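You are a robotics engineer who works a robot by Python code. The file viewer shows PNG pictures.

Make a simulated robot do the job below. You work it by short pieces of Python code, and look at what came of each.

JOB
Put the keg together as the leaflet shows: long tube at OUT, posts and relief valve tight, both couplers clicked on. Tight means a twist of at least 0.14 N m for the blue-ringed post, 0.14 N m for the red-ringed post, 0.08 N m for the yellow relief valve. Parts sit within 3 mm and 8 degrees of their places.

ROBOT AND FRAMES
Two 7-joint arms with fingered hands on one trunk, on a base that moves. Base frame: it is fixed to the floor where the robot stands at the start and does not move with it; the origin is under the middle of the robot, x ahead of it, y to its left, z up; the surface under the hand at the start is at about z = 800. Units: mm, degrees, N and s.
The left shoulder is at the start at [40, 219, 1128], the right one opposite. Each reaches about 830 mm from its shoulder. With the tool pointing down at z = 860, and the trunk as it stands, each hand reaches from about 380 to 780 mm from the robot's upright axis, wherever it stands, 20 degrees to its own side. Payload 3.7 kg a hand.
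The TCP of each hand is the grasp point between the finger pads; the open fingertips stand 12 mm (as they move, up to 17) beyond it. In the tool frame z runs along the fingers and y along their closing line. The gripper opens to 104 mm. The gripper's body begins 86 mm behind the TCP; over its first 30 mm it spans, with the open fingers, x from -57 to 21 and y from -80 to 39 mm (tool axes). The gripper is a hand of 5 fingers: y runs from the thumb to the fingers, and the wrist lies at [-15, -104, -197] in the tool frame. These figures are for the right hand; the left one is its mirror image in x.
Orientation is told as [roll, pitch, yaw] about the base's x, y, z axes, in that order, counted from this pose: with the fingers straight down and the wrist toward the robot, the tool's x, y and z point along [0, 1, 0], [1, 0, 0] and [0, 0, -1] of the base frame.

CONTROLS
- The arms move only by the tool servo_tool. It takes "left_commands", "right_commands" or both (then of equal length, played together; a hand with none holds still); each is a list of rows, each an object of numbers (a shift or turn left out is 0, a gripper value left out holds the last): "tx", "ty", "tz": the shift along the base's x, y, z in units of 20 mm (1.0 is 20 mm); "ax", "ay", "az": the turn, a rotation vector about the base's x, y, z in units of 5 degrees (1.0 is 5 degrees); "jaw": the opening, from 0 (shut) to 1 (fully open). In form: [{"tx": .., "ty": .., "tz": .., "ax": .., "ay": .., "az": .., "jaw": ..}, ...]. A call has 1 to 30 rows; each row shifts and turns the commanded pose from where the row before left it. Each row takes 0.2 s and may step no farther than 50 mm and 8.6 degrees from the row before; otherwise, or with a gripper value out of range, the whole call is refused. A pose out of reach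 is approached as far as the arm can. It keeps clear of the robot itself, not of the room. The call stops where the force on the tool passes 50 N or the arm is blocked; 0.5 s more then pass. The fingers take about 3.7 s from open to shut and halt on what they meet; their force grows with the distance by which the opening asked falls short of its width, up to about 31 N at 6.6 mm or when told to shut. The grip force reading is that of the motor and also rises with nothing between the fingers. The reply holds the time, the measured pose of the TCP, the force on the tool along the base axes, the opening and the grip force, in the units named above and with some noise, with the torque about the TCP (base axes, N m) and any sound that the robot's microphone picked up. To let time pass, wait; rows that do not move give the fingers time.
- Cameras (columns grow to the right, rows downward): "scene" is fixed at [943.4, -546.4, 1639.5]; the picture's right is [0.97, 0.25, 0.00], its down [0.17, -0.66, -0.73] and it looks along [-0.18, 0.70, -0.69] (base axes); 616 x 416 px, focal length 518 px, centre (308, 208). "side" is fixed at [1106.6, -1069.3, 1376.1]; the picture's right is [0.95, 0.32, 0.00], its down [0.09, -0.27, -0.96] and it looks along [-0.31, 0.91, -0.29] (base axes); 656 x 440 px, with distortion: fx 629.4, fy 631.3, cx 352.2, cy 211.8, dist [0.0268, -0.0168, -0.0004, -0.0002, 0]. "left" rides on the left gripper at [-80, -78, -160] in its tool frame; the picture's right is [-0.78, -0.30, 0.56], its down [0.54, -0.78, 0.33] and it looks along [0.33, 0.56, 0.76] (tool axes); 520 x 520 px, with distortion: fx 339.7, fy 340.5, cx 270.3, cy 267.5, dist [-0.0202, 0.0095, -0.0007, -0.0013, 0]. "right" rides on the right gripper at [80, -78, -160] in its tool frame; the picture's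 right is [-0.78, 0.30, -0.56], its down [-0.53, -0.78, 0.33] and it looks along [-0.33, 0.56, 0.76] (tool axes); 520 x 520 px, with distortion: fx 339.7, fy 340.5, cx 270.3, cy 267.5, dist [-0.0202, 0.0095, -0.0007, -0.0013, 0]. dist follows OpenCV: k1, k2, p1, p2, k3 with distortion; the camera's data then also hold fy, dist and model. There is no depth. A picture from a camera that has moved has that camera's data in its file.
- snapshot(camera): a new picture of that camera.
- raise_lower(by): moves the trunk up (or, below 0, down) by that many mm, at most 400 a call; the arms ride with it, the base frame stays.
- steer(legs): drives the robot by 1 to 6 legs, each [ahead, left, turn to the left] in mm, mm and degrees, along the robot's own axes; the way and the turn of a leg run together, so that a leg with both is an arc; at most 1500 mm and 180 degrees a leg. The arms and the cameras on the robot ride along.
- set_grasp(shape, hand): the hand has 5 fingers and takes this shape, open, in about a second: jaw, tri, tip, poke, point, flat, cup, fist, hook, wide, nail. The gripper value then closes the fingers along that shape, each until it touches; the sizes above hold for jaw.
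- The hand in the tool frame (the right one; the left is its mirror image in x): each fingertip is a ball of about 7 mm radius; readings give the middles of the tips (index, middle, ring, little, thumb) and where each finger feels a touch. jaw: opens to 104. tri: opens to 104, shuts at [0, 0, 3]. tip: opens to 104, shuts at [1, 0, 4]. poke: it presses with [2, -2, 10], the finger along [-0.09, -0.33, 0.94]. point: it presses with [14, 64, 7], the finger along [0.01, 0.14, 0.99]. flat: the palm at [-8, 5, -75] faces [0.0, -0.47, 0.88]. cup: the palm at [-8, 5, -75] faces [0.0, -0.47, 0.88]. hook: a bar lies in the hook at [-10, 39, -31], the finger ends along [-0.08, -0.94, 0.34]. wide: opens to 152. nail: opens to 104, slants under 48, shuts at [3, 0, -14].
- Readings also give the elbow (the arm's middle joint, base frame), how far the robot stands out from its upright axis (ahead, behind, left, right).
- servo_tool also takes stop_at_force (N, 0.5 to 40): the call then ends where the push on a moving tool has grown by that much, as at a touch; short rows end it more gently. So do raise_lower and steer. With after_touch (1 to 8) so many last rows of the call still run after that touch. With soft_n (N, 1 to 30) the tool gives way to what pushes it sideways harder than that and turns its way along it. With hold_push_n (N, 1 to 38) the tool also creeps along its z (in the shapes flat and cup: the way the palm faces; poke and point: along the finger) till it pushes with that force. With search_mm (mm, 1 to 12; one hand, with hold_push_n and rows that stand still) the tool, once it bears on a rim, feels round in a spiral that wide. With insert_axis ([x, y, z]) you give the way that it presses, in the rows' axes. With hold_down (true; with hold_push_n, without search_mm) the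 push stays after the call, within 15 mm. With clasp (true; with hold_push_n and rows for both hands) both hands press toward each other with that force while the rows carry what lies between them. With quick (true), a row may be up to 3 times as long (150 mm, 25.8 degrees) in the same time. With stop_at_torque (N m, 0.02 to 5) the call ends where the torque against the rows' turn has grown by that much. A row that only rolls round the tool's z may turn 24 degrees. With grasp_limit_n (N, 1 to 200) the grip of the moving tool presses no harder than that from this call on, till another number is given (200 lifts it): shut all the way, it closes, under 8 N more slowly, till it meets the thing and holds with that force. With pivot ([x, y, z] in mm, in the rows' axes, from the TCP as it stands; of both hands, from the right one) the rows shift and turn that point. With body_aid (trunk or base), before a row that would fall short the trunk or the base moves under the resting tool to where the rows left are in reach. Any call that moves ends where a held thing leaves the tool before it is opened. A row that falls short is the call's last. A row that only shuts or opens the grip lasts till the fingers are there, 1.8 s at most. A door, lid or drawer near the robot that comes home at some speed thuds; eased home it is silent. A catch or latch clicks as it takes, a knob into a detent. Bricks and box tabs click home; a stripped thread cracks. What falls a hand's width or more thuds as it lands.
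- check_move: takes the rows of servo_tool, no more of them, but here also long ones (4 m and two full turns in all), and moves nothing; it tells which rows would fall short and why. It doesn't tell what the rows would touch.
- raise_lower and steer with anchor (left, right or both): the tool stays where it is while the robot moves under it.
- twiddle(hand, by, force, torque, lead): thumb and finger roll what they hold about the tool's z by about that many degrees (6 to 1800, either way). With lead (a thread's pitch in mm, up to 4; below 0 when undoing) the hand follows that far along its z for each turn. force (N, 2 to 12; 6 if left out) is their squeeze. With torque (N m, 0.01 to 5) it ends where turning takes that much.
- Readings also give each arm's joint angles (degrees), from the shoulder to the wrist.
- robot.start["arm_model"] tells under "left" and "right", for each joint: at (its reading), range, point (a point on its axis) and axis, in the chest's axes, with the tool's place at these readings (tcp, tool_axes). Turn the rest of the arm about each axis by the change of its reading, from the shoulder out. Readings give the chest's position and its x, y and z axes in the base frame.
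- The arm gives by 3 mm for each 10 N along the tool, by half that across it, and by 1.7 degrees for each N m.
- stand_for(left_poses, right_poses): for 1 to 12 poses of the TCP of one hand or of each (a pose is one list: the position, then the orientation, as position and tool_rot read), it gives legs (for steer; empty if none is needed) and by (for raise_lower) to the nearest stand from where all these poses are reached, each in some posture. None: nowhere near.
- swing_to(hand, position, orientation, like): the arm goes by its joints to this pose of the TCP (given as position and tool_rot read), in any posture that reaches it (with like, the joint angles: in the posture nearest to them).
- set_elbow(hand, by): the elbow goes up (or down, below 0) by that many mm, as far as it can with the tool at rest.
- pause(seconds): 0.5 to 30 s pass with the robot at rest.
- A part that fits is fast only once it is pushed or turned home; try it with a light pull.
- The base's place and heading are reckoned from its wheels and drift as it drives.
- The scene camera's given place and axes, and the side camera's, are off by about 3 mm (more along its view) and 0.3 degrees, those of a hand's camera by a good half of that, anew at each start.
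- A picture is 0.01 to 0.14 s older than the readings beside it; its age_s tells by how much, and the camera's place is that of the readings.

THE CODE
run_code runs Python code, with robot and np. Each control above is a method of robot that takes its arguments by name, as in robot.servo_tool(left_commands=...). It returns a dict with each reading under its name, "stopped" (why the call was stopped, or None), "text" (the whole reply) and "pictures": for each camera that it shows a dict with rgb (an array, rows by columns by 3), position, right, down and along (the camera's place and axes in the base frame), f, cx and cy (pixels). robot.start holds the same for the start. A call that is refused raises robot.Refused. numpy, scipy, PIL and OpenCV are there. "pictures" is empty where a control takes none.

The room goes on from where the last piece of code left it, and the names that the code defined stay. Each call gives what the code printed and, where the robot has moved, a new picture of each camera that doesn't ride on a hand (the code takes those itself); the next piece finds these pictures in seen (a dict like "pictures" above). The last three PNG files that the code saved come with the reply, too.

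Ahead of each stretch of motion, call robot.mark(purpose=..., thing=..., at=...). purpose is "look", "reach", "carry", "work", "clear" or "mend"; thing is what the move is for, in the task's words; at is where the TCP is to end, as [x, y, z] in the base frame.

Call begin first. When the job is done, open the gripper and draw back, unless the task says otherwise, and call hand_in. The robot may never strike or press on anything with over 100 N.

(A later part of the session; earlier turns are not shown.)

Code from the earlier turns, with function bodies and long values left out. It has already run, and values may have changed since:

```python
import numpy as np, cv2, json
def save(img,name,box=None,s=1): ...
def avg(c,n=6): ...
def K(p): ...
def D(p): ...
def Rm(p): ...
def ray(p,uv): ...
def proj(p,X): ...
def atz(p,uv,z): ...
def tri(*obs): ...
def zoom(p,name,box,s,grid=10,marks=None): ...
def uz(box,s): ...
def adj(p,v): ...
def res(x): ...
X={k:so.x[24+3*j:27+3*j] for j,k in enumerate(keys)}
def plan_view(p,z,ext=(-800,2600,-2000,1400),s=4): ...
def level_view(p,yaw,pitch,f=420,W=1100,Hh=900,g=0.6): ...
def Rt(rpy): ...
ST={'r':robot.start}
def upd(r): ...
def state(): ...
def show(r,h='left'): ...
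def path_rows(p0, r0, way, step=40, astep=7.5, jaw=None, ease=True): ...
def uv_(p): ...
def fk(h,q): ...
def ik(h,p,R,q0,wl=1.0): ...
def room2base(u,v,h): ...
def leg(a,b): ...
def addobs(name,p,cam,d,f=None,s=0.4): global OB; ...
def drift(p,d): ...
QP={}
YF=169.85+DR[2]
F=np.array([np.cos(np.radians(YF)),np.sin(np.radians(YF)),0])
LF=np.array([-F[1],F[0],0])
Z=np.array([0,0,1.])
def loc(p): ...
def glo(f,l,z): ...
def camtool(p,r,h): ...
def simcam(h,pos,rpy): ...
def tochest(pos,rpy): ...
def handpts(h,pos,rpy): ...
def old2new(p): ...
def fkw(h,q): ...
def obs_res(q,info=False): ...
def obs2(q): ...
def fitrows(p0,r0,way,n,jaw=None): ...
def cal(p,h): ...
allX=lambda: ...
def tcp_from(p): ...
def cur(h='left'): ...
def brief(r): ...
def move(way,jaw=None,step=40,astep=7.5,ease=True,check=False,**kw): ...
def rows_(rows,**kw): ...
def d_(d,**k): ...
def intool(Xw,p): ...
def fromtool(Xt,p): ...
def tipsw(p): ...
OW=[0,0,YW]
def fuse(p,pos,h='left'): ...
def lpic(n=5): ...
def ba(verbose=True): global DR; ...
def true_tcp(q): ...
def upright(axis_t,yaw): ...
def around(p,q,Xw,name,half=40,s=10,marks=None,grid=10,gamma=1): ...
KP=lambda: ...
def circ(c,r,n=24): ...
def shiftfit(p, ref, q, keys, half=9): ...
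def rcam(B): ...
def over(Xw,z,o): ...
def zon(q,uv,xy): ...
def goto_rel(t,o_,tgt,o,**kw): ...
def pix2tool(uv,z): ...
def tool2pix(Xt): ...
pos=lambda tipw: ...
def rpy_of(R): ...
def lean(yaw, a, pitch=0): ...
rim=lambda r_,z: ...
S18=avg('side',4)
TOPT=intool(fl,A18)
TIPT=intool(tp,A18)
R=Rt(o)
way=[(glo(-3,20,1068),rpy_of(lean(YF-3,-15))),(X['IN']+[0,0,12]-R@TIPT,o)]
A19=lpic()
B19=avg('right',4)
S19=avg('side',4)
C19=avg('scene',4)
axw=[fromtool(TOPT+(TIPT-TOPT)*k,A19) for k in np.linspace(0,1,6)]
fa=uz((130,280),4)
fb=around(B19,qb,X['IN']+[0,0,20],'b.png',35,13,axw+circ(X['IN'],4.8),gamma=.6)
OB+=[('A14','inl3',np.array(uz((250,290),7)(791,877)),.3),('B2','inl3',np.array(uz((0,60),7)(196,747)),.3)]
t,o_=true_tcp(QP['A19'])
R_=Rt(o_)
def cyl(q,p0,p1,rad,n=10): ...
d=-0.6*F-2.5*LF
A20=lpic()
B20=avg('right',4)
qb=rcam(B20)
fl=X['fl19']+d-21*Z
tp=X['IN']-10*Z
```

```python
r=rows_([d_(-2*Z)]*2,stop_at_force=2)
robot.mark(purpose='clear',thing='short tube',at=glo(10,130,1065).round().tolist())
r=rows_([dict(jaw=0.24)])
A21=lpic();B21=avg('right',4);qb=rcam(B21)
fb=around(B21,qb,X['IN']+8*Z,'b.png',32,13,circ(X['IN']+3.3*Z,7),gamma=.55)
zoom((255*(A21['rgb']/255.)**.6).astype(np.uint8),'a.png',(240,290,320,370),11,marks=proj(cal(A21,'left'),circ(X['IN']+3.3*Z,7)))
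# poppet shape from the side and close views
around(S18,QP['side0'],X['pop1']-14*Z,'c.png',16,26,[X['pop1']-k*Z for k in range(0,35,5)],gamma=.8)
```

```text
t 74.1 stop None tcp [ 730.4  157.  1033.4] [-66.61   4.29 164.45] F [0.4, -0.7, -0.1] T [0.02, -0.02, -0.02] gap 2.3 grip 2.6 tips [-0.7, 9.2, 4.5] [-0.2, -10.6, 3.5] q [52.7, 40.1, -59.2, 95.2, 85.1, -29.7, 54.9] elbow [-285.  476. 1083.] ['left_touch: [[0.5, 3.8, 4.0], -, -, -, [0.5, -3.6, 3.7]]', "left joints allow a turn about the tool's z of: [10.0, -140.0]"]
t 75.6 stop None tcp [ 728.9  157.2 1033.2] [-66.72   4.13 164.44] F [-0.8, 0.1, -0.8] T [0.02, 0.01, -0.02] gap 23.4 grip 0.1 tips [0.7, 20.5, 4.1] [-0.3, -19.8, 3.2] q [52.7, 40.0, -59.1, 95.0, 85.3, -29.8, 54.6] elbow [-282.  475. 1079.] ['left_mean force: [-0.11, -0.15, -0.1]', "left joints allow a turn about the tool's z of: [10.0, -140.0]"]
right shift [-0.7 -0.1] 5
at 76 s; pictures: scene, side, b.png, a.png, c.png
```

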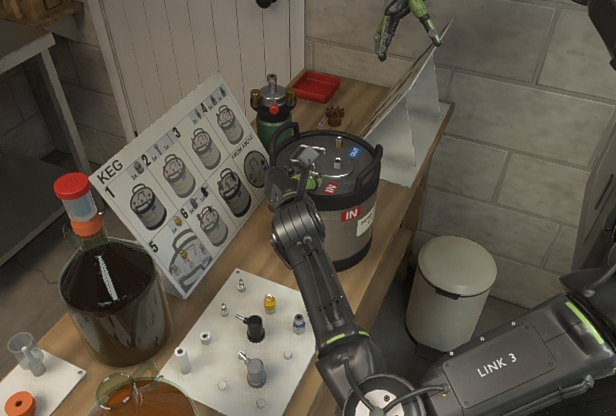

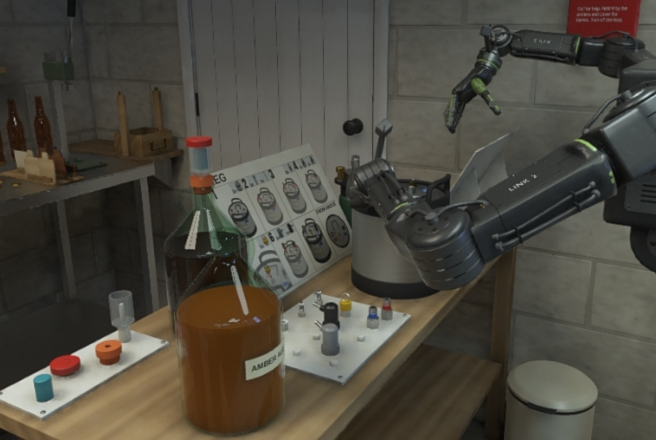

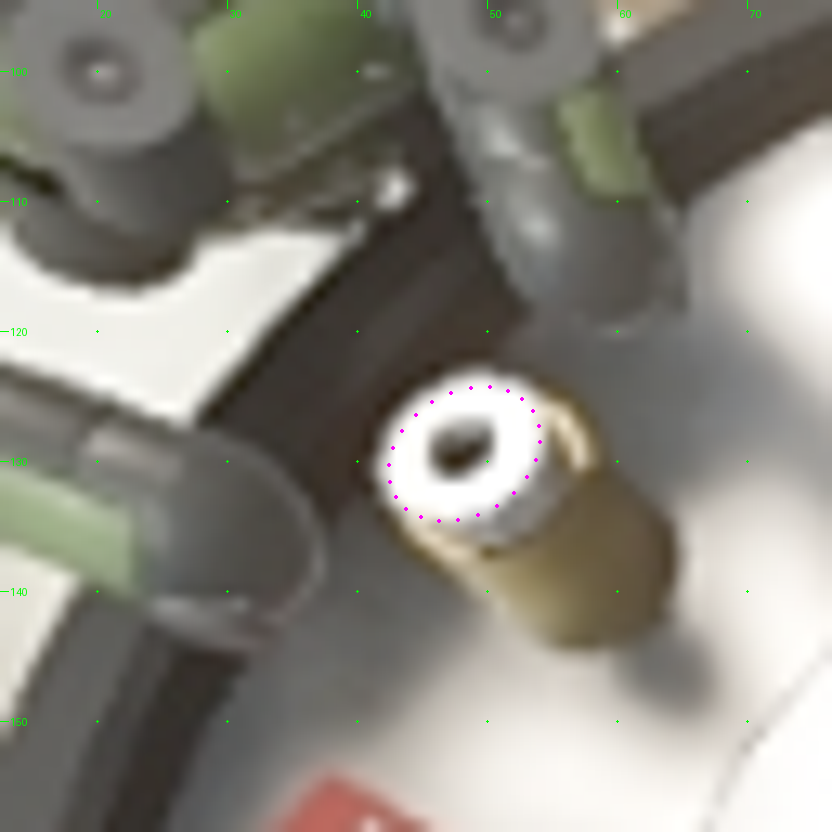

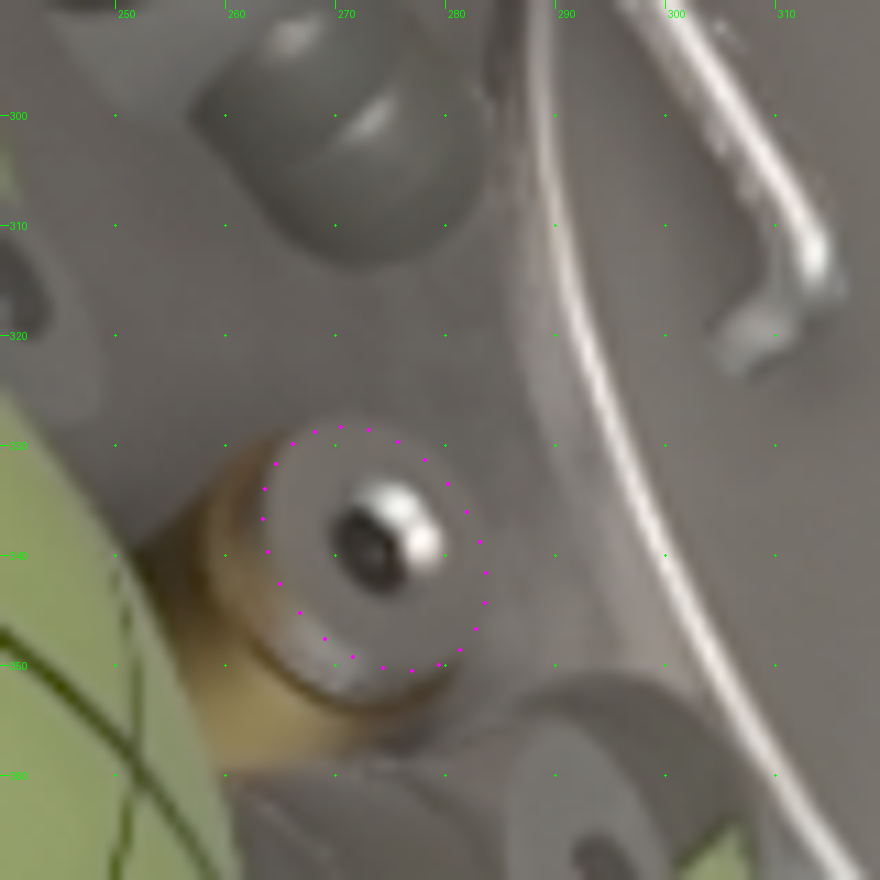

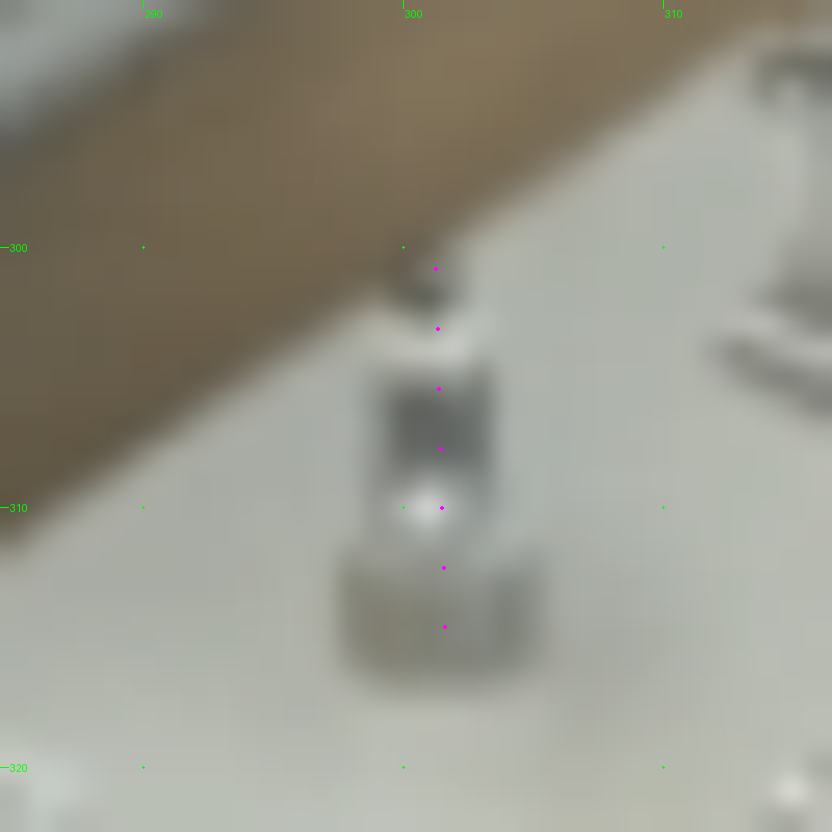

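```python
X['INf']=X['IN']+3.5*Z
GX=np.array([-0.4,-0.4,0])
O1=[0,0,YF-6]
robot.mark(purpose='reach',thing='first poppet',at=over(X['pop1'],831.5,O1).round(1).tolist())
r=move([(glo(8,110,1055),rpy_of(lean(YF-6,-58))),(glo(50,220,1015),rpy_of(lean(YF-6,-28))),(over(X['pop1'],900,O1),rpy_of(lean(YF-6,-3))),(over(X['pop1'],864,O1),O1)],jaw=0.2,check=True)
A22=lpic()
LM=lambda:[X[k] for k in X if k not in('tip','tf','fl19','long','short')]
fa=uz((230,150),4);zoom(A22,'a.png',(230,150,520,520),4,marks=proj(cal(A22,'left'),LM()))
fb=around(A22,cal(A22,'left'),X['pop1']-10*Z,'b.png',25,16,[X['pop1']-k*Z for k in range(0,35,5)])
```

```text
aim [617.6 -32.6 864. ] 11 t 78.3 stop None tcp [618.3 -32.8 863. ] [1.1000e-01 2.4000e-01 1.6637e+02] F [-0.2, -0.2, 0.0] T [0.01, -0.02, 0.01] gap 21.6 grip 0.0 tips [-0.8, 17.2, 4.0] [0.1, -17.9, 3.3] q [64.1, 38.5, -78.1, 75.7, 46.8, -51.1, 43.4] elbow [-256.  465. 1114.] ["left joints allow a turn about the tool's z of: [70.0, -100.0]"]
at 78 s; pictures: scene, side, a.png, b.png
```

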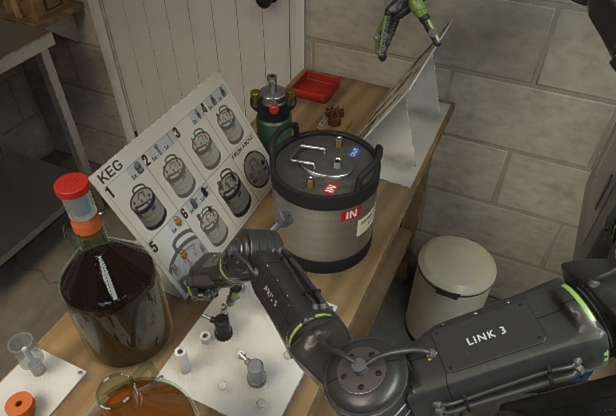

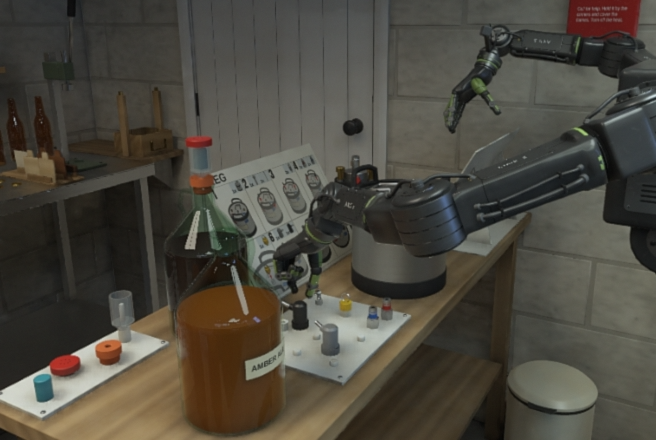

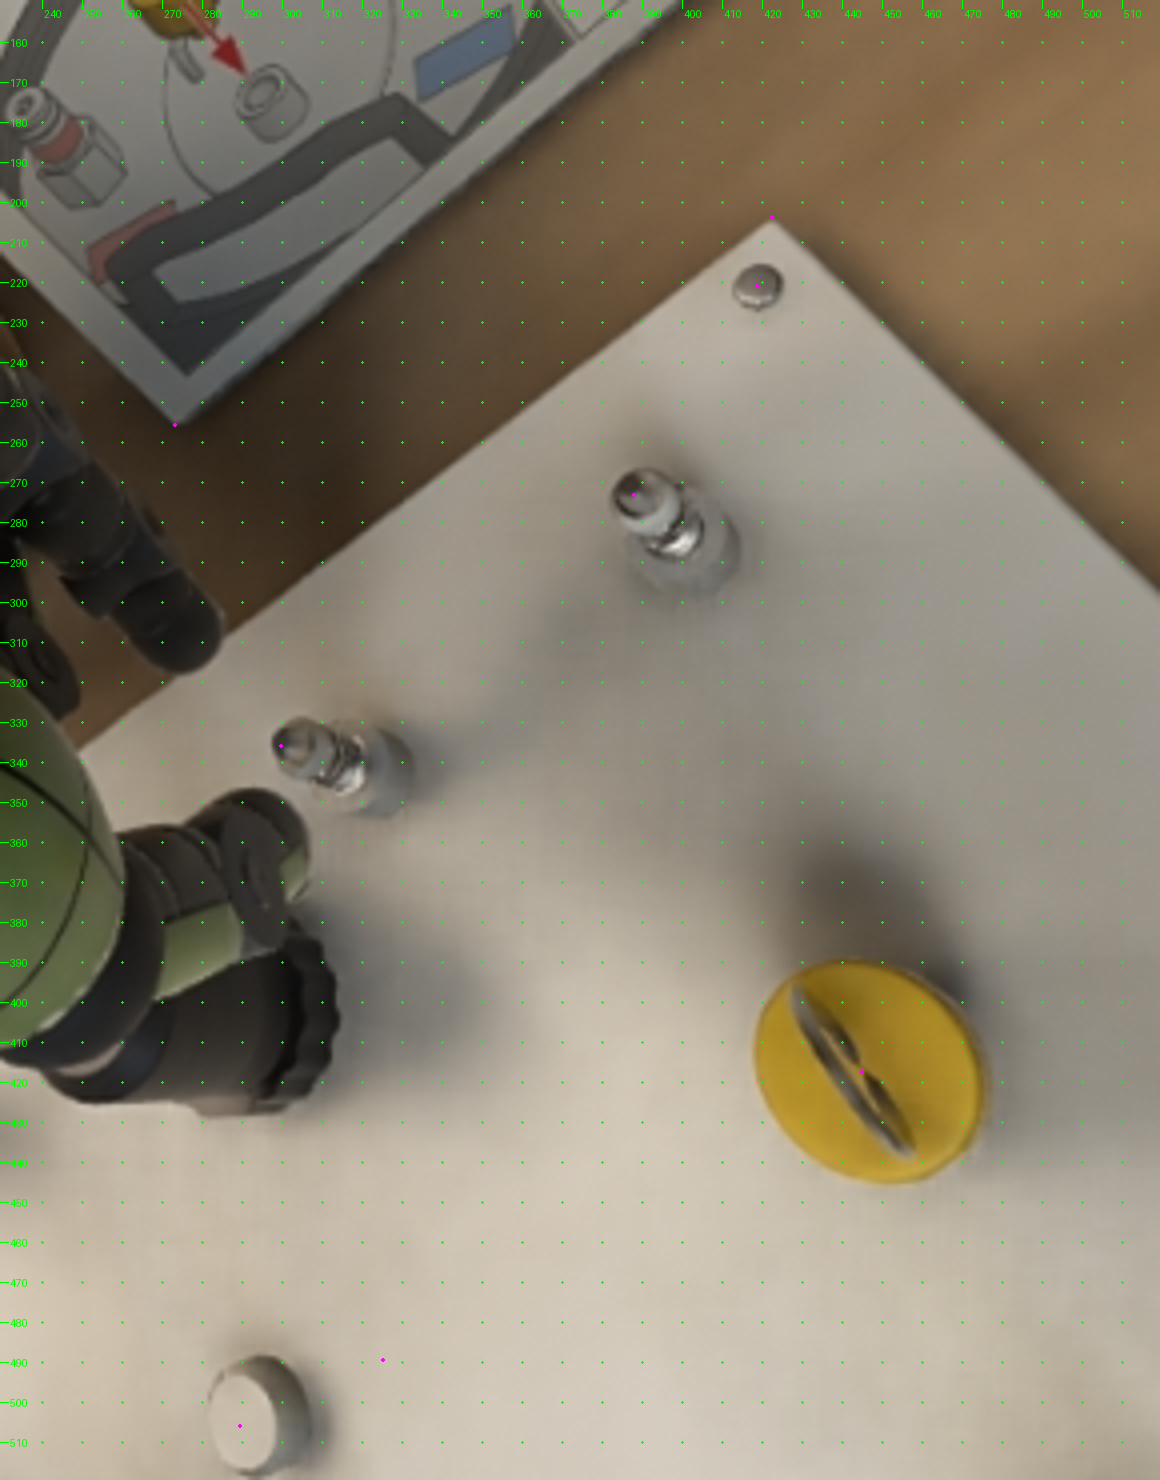

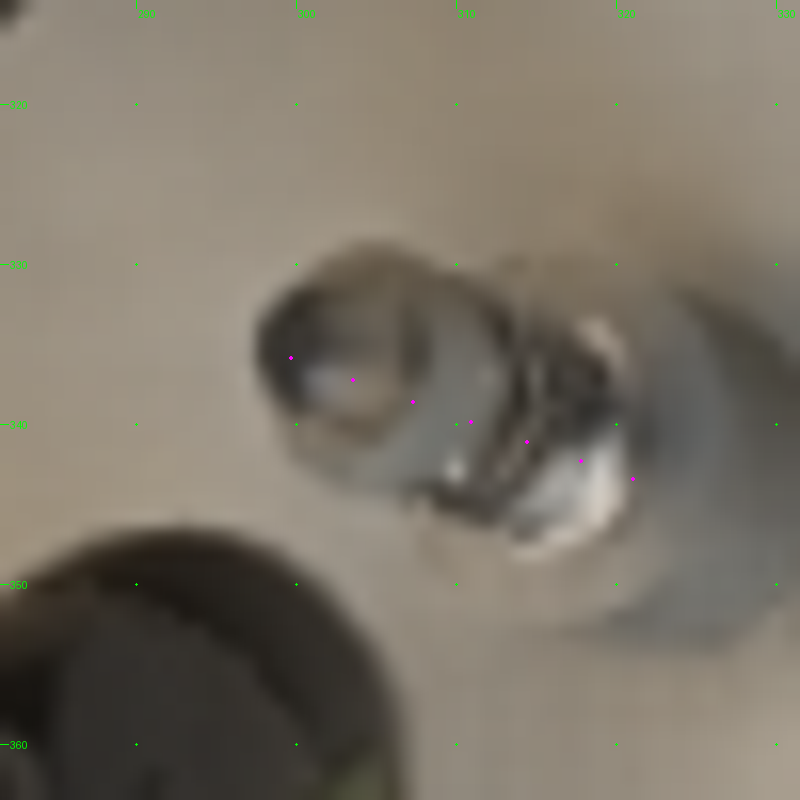

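```python
print(ST['r']['text'])
addobs('A22',A22,'left',dict(c1=(773,218),s1=(758,286),leaf=(177,426),k4=(243,1422),yel=(868,1071)),fa,s=.35)
ba(['pop1','pop2','yel'])
S22=avg('side',5);C22=avg('scene',5);B22=avg('right',4)
zoom((255*(C22['rgb']/255.)**.7).astype(np.uint8),'a.png',(160,260,300,400),7)
zoom((255*(S22['rgb']/255.)**.7).astype(np.uint8),'b.png',(255,250,405,380),7)
zoom((255*(A22['rgb']/255.)**.6).astype(np.uint8),'c.png',(60,290,380,520),4)
```

```text
time_s: 78.3
left_position: [620.1, -32.4, 863.7]
left_tool_rot: [0.1, 0.3, 166.3]
left_ft_force: [-0.2, -0.2, 0.0]
left_ft_torque: [0.01, -0.02, 0.01]
left_finger_gap: 21.6
left_grasp_force: 0.0
left_shape: tip
left_fingertips: [[-0.8, 17.2, 4.0], [8.2, -4.4, -47.3], [25.6, -7.0, -55.2], [34.9, -8.0, -62.3], [0.1, -17.9, 3.3]]
left_joint angles: [64.1, 38.5, -78.1, 75.7, 46.8, -51.1, 43.4]
left_elbow: [930.9, -266.3, 1114.0]
right_position: [846.2, 493.4, 1138.9]
right_tool_rot: [34.2, 19.9, -172.9]
right_ft_force: [-0.3, 0.1, -1.2]
right_ft_torque: [-0.03, 0.04, 0.01]
right_finger_gap: 103.5
right_grasp_force: 0.2
right_shape: jaw
right_fingertips: [[5.5, 58.8, 3.6], [-11.0, 58.8, 4.1], [-27.2, 58.8, 0.6], [-43.1, 57.5, -19.5], [-0.5, -58.8, 2.8]]
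right_joint angles: [114.2, 62.9, -108.6, 73.4, -50.7, 79.0, -172.1]
right_elbow: [1170.5, 597.1, 1288.6]
left joints allow a turn about the tool's z of: [70.0, -100.0]
trunk travel left (down, up): [-465.0, 6.0]
robot x, y, heading: [1269.4, 80.4, 169.9]
stands out: [668.0, 293.0, 472.0, 560.0]
chest position: [1268.7, 81.0, 1227.1]
chest axes: [[-0.9854, 0.1703, -0.0031], [-0.1703, -0.9854, 0.0008], [-0.0029, 0.0013, 1.0]]
cost 65.2 212 drift [-27.59 -12.92   2.32] {'scene': [-0.2, -0.28, 3.21, -0.16, -0.13, 0.26], 'side': [-0.61, 0.5, 2.89, 0.16, 0.0, -0.05], 'left': [-1.74, -0.58, 0.8, 0.17, 0.02, 0.12], 'right': [-0.15, 0.56, -0.36, -0.01, -0.12, -0.06]}
pop1 [618.  -32.3 839.9] {'scene0': [0.1, -0.2], 'side0': [0.6, 0.9], 'right0': [0.7, -0.1], 'A1': [-0.1, 0.1], 'A2': [0.2, 0.1], 'A3': [-0.2, -0.2], 'A6': [0.5, -0.1], 'A11': [-0.1, -0.0]}
pop2 [626.9  31.8 838.4] {'scene0': [0.1, -0.2], 'side0': [0.4, 0.1], 'left0': [0.7, 0.4], 'A1': [0.4, -0.3], 'A11': [-0.2, -0.1], 'A14': [0.1, 0.4]}
yel [698.3   2.6 837.8] {'scene0': [0.4, 0.5], 'side0': [0.1, -0.0], 'right0': [-0.4, -0.0], 'left0': [-0.6, -0.1], 'A1': [0.2, 0.1], 'A22': [-0.1, -0.0]}
at 78 s; pictures: a.png, b.png, c.png
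```

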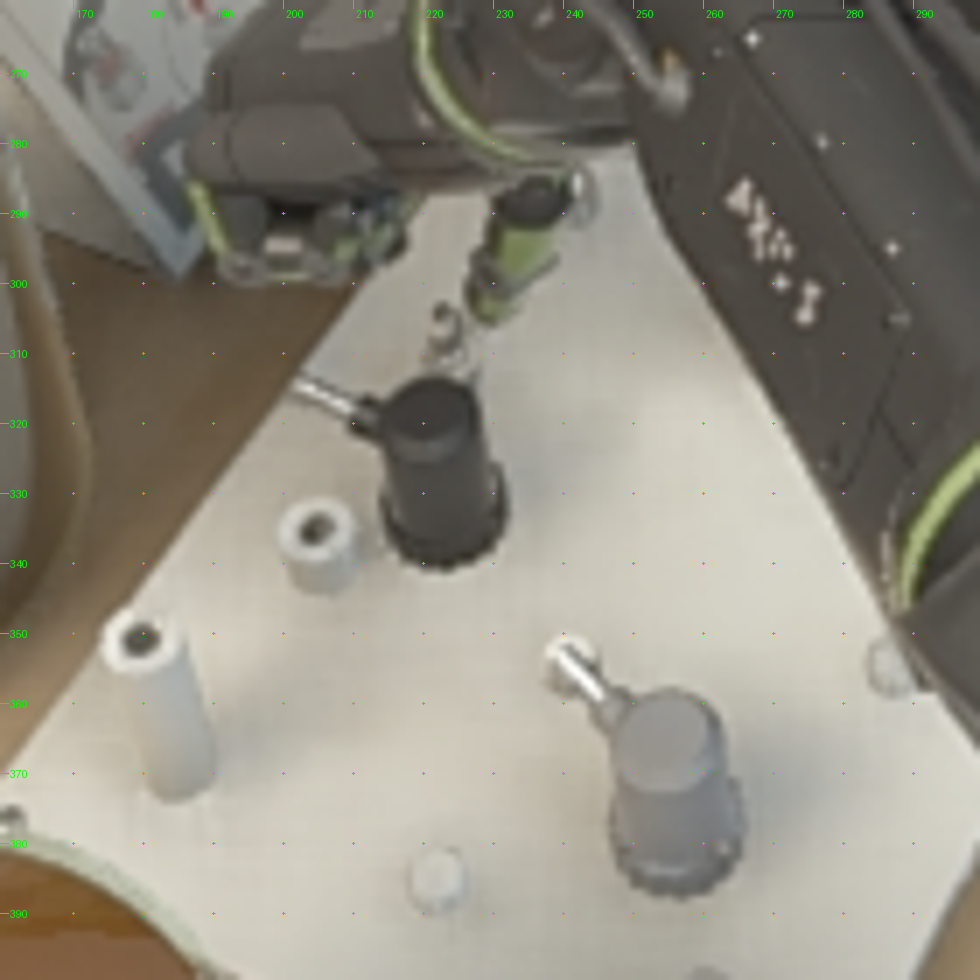

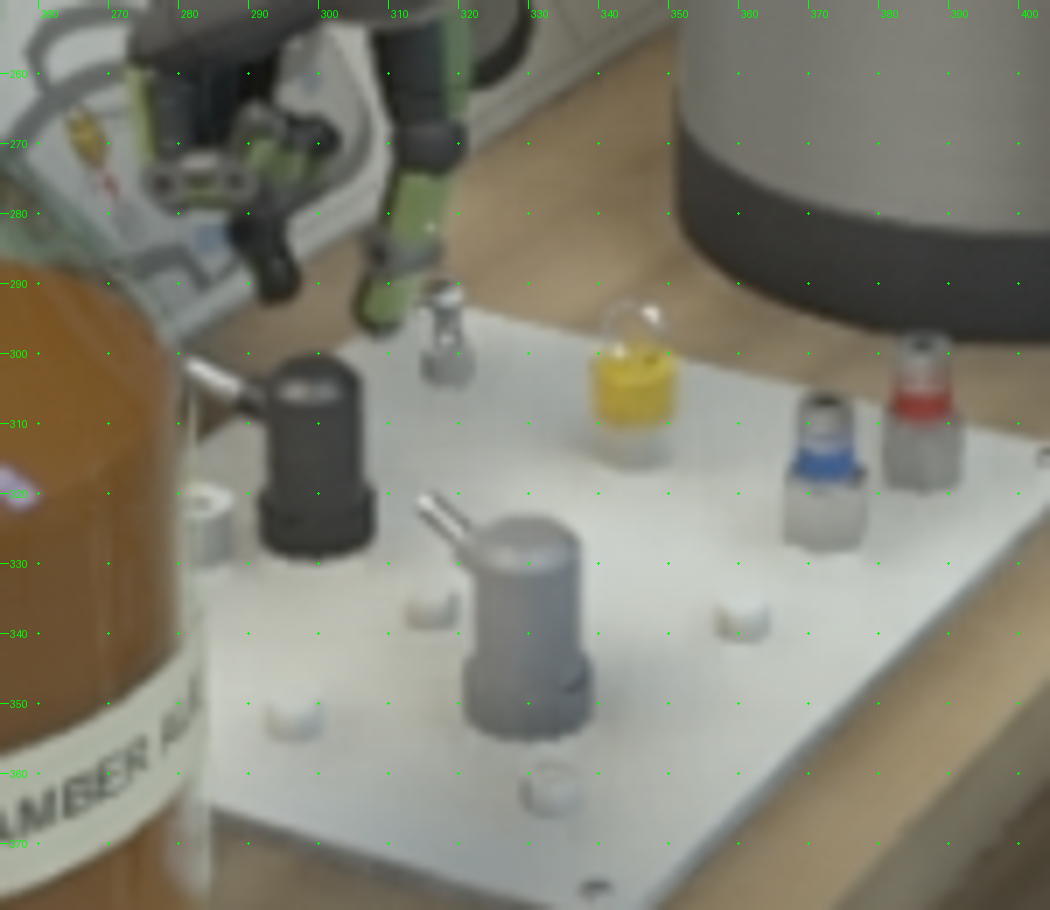

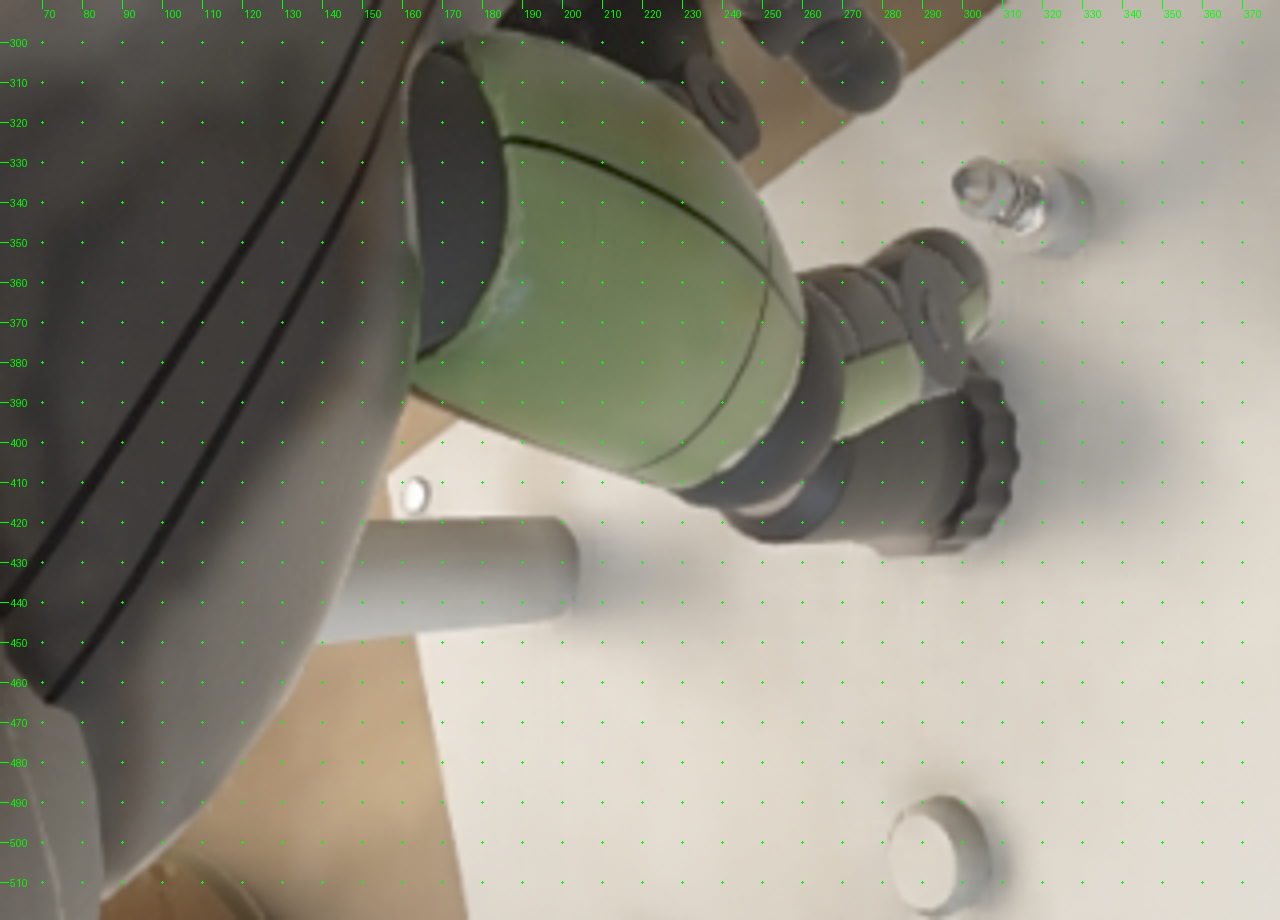

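```python
fc=uz((160,260),7);fs=uz((255,250),7)
bk,e=tri((QP['scene0'],fc(431,405)),(QP['side0'],fs(314,371)));print('black',bk,e,intool(bk,A22))
bb,e=tri((QP['scene0'],fc(294,382)),(QP['side0'],fs(189,366)));print('barb',bb,e,intool(bb,A22))
t,o_=true_tcp(QP['A22'])
fb=uz((proj(cal(A22,'left'),X['pop1']-10*Z).round()-25),16);print(fb(291,358),proj(cal(A22,'left'),X['pop1']))
pp=atz(QP['A22'],uz((282,314),16)(400,388),831);print(t,pp,uz((282,314),16)(291,358))
r=goto_rel(t,o_,over(pp,832,O1),O1,step=5,stop_at_force=3)
A23=lpic(4)
fa=uz((250,295),12);zoom((255*(A23['rgb']/255.)**.7).astype(np.uint8),'a.png',(250,295,325,370),12,marks=tool2pix([GX+[0,0,z] for z in [-8,-3,1,3.5,12]]+circ(GX+[0,0,-3],4.7)))
```

```text
black [633.8 -72.2 856.5] [[-0.2, 0.0], [0.2, 0.0]] [ 35.02909143 -23.47942138   7.02459251]
barb [595.7 -73.4 852.2] [[0.0, -0.0], [-0.0, -0.0]] [45.16699746 13.28219263 11.18951706]
(np.float64(299.6875), np.float64(335.875)) [299.80153106 335.87702961]
[619.30803824 -32.82029368 863.8514799 ] [617.52705739 -32.53502012 831.        ] (299.6875, 335.875)
t 80.3 stop None tcp [617.4 -33.6 831.2] [ 5.0000e-02 -2.2000e-01  1.6574e+02] F [0.4, 0.5, -0.3] T [-0.03, -0.02, 0.02] gap 21.6 grip 0.0 tips [-0.8, 17.2, 4.0] [0.1, -17.9, 3.3] q [61.0, 36.5, -78.3, 71.1, 45.1, -46.3, 42.4] elbow [-258.  459. 1102.] ["left joints allow a turn about the tool's z of: [60.0, -90.0]"]
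at 80 s; pictures: scene, side, a.png
```

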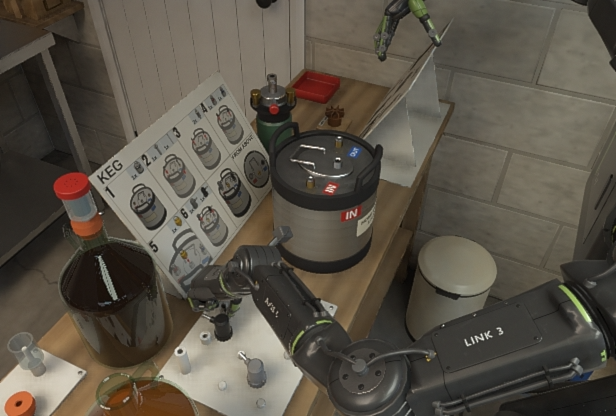

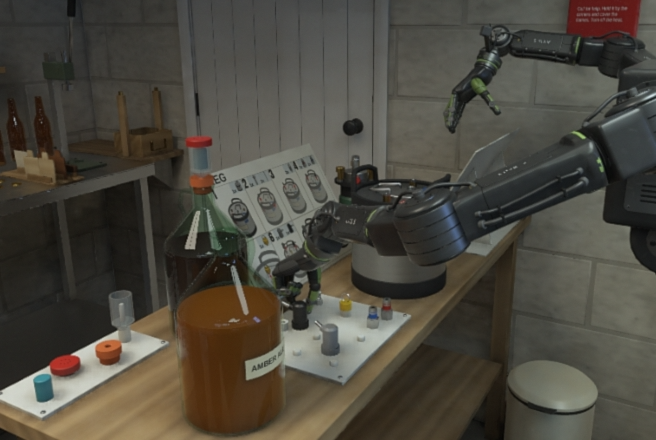

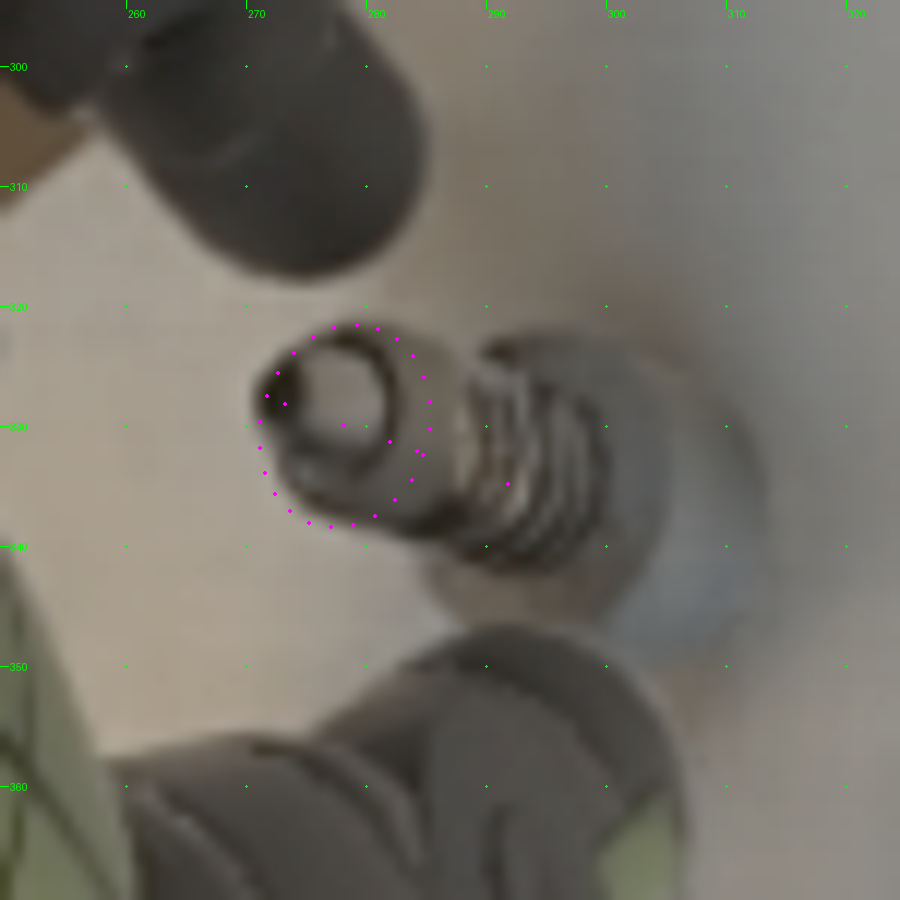

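```python
r=rows_([dict(jaw=0.0)]*6,grasp_limit_n=4)
robot.mark(purpose='carry',thing='poppet to the OUT tube',at=(X['OUTf']+13*Z).round(1).tolist())
assert r['left_grasp_force']>2
r=rows_([d_([0,0,z]) for z in [3,7,12,16,16,10]])
A24=lpic(5);S24=avg('side',6)
axt=[GX+[0,0,z] for z in [-8,-3,0,5,10,15,20,25]]
fa=uz((250,295),12);zoom((255*(A24['rgb']/255.)**.7).astype(np.uint8),'a.png',(250,295,325,370),12,marks=tool2pix(axt))
fs=around(S24,QP['side0'],fromtool(axt[4],A24),'b.png',16,26,fromtool(axt,A24),gamma=.7)
```

```text
t 82.5 stop None tcp [617.  -31.8 832.9] [ 3.0000e-02 -2.9000e-01  1.6578e+02] F [0.8, -0.7, 1.1] T [0.01, -0.01, -0.01] gap 4.4 grip 2.7 tips [-0.4, 8.9, 4.2] [0.0, -10.7, 3.1] q [61.1, 36.6, -78.3, 71.2, 45.1, -46.4, 42.5] elbow [-258.  459. 1102.] ['left_mean force: [-0.06, -0.2, 0.34]', 'left_touch: [[-1.4, 4.6, 4.4], -, -, -, [-2.9, -4.7, 3.2]]', "left joints allow a turn about the tool's z of: [60.0, -90.0]"]
t 84.1 stop None tcp [618.2 -32.5 897. ] [ 1.3000e-01 -2.9000e-01  1.6582e+02] F [-0.6, 0.4, -0.6] T [-0.02, -0.02, 0.0] gap 4.2 grip 2.8 tips [-0.4, 8.9, 4.2] [0.0, -10.7, 3.1] q [65.8, 39.7, -75.6, 78.4, 48.4, -54.5, 41.5] elbow [-255.  472. 1127.] ['left_touch: [[-2.2, 4.3, 3.6], -, -, -, [-2.2, -5.0, 2.7]]', "left joints allow a turn about the tool's z of: [70.0, -100.0]"]
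at 84 s; pictures: scene, side, a.png, b.png
```

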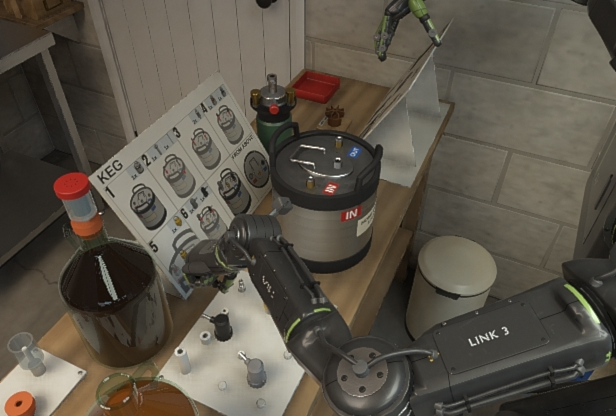

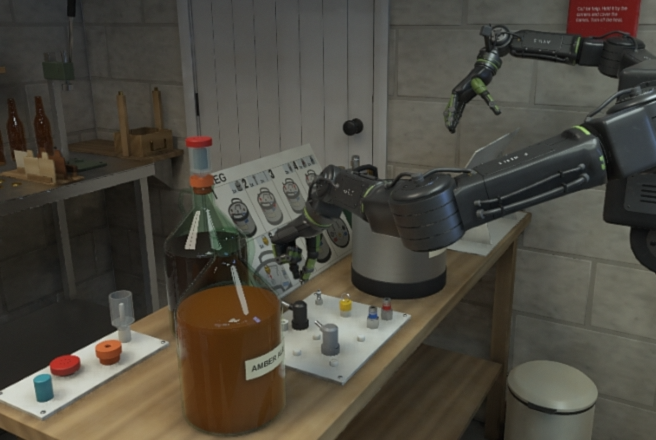

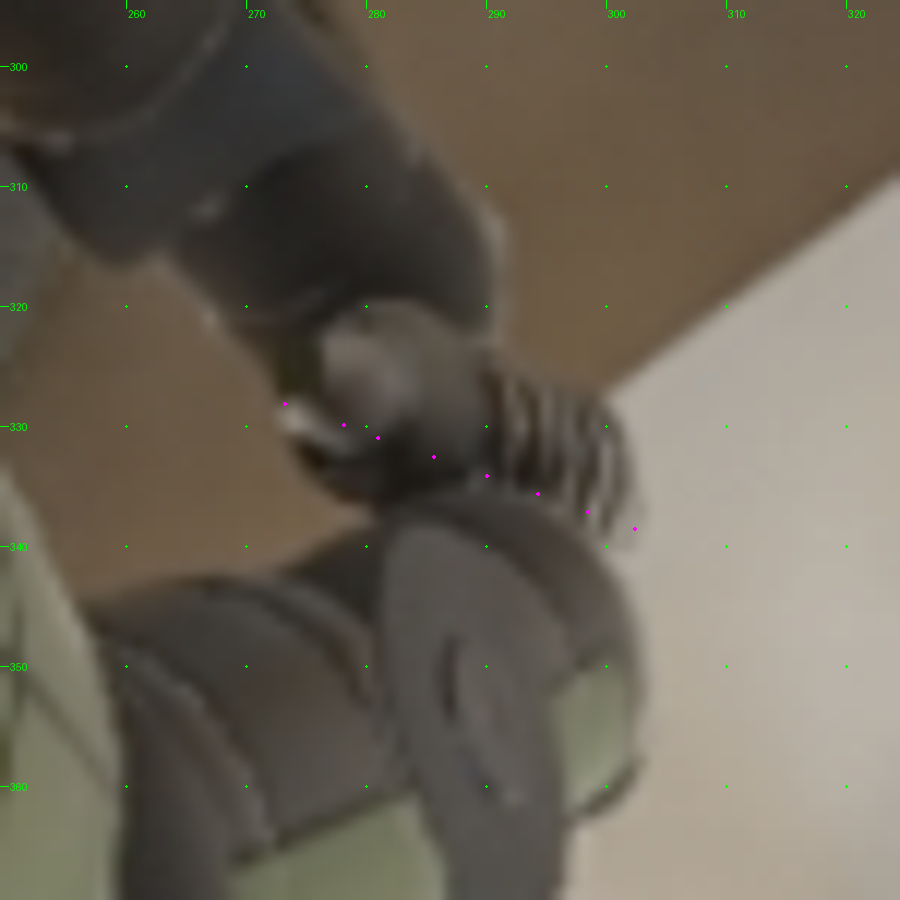

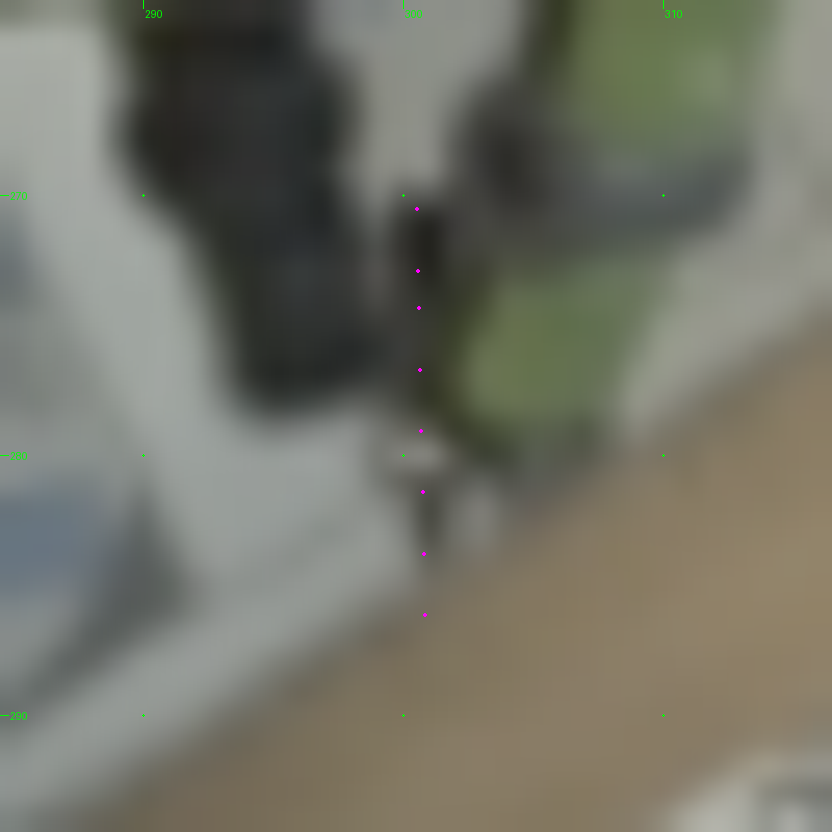

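```python
def localshift(p,ref,c,half=8,m=4):
    g=cv2.cvtColor(p['rgb'],cv2.COLOR_RGB2GRAY).astype(np.float32);g0=cv2.cvtColor(ref['rgb'],cv2.COLOR_RGB2GRAY).astype(np.float32)
    T=cv2.resize(g0[c[1]-half:c[1]+half,c[0]-half:c[0]+half],None,fx=10,fy=10,interpolation=cv2.INTER_CUBIC);I=cv2.resize(g[c[1]-half-m:c[1]+half+m,c[0]-half-m:c[0]+half+m],None,fx=10,fy=10,interpolation=cv2.INTER_CUBIC)
    _,v,_,l=cv2.minMaxLoc(cv2.matchTemplate(I,T,cv2.TM_CCOEFF_NORMED));return np.array(l)/10-m,round(v,2)
r=upd(robot.pause(seconds=1));brief(r)
A25=lpic(5);print(localshift(A25,A24,(283,327),7),localshift(A25,A24,(295,331),5))
```

```text
t 85.1 stop None tcp [618.3 -32.5 896.6] [ 1.1000e-01 -2.5000e-01  1.6583e+02] F [-0.1, 0.4, 0.2] T [0.0, 0.01, 0.0] gap 4.2 grip 2.9 tips [-0.4, 8.9, 4.2] [0.0, -10.7, 3.1] q [65.8, 39.7, -75.7, 78.4, 48.5, -54.5, 41.5] elbow [-255.  472. 1127.] ['left_mean force: [0.14, 0.19, 0.11]', 'left_touch: [[-1.6, 4.0, 3.5], -, -, -, [-2.0, -4.7, 3.1]]']
(array([0., 0.]), 0.99) (array([0., 0.]), 0.99)
at 85 s; pictures: scene, side
```

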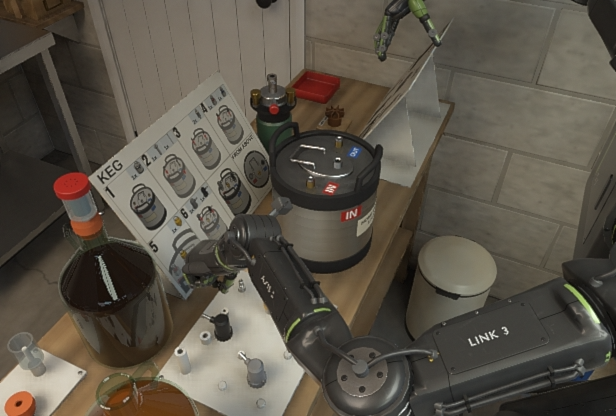

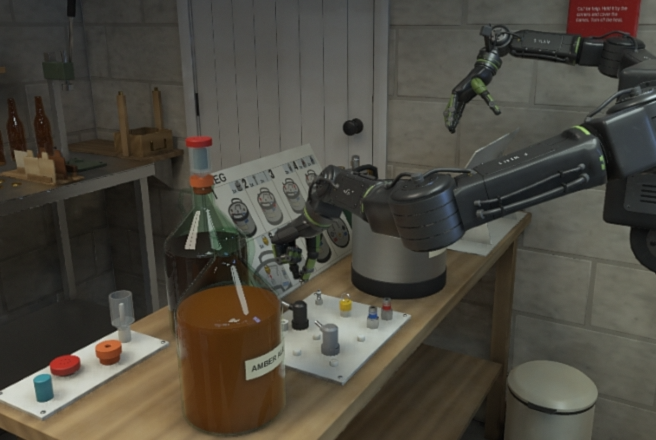

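```python
TOPT=pix2tool(fa(377,402),-3);TIPT=pix2tool(fa(615,502),21);print(TOPT,TIPT,pix2tool(fa(545,470),12))
o=OW;pos=lambda tipw:np.array(tipw)-Rt(o)@TIPT
r=move([(glo(55,235,1025),[0,0,YF-12]),(glo(5,90,1075),o),(glo(0,-40,1068),o),(pos(X['OUTf']+7*Z),o)],step=36,check=True)
A26=lpic();B26=avg('right',5);S26=avg('side',5);C26=avg('scene',5);qb=rcam(B26)
print(localshift(A26,A24,(283,327),7))
axw=[fromtool(TOPT+(TIPT-TOPT)*k,A26) for k in np.linspace(0,1,5)]
fa=uz((260,300),8);zoom((255*(A26['rgb']/255.)**.6).astype(np.uint8),'a.png',(260,300,390,445),8,marks=proj(cal(A26,'left'),KP()+axw+circ(X['OUTf'],7)))
fb=around(B26,qb,X['OUTf']+8*Z,'b.png',22,19,axw+circ(X['OUTf'],7),gamma=.5)
fc=around(C26,QP['scene0'],X['OUTf']+8*Z,'c.png',16,24,axw+[X['OUTf']],gamma=.5)
```

```text
[-2.40867938 -0.25207893 -3.        ] [-1.56741207 -0.24349946 21.        ] [-2.52423387 -0.76773473 12.        ]
aim [ 748.   297.1 1050.2] 14 t 88.4 stop None tcp [ 747.1  298.5 1049.8] [-7.0000e-02  2.4000e-01  1.5218e+02] F [0.5, -0.2, -0.9] T [0.01, 0.01, 0.04] gap 4.2 grip 2.8 tips [-0.4, 8.9, 4.2] [0.0, -10.7, 3.1] q [84.6, -0.7, -78.1, 74.2, 51.2, -78.5, 55.9] elbow [-184.  257. 1201.] ['left_touch: [[-3.1, 4.1, 4.2], -, -, -, [-2.5, -5.2, 4.1]]', "left joints allow a turn about the tool's z of: [80.0, -60.0]"]
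right shift [-1.  0.] 6
(array([0.6, 1.2]), 0.78)
at 88 s; pictures: scene, side, a.png, b.png, c.png
```

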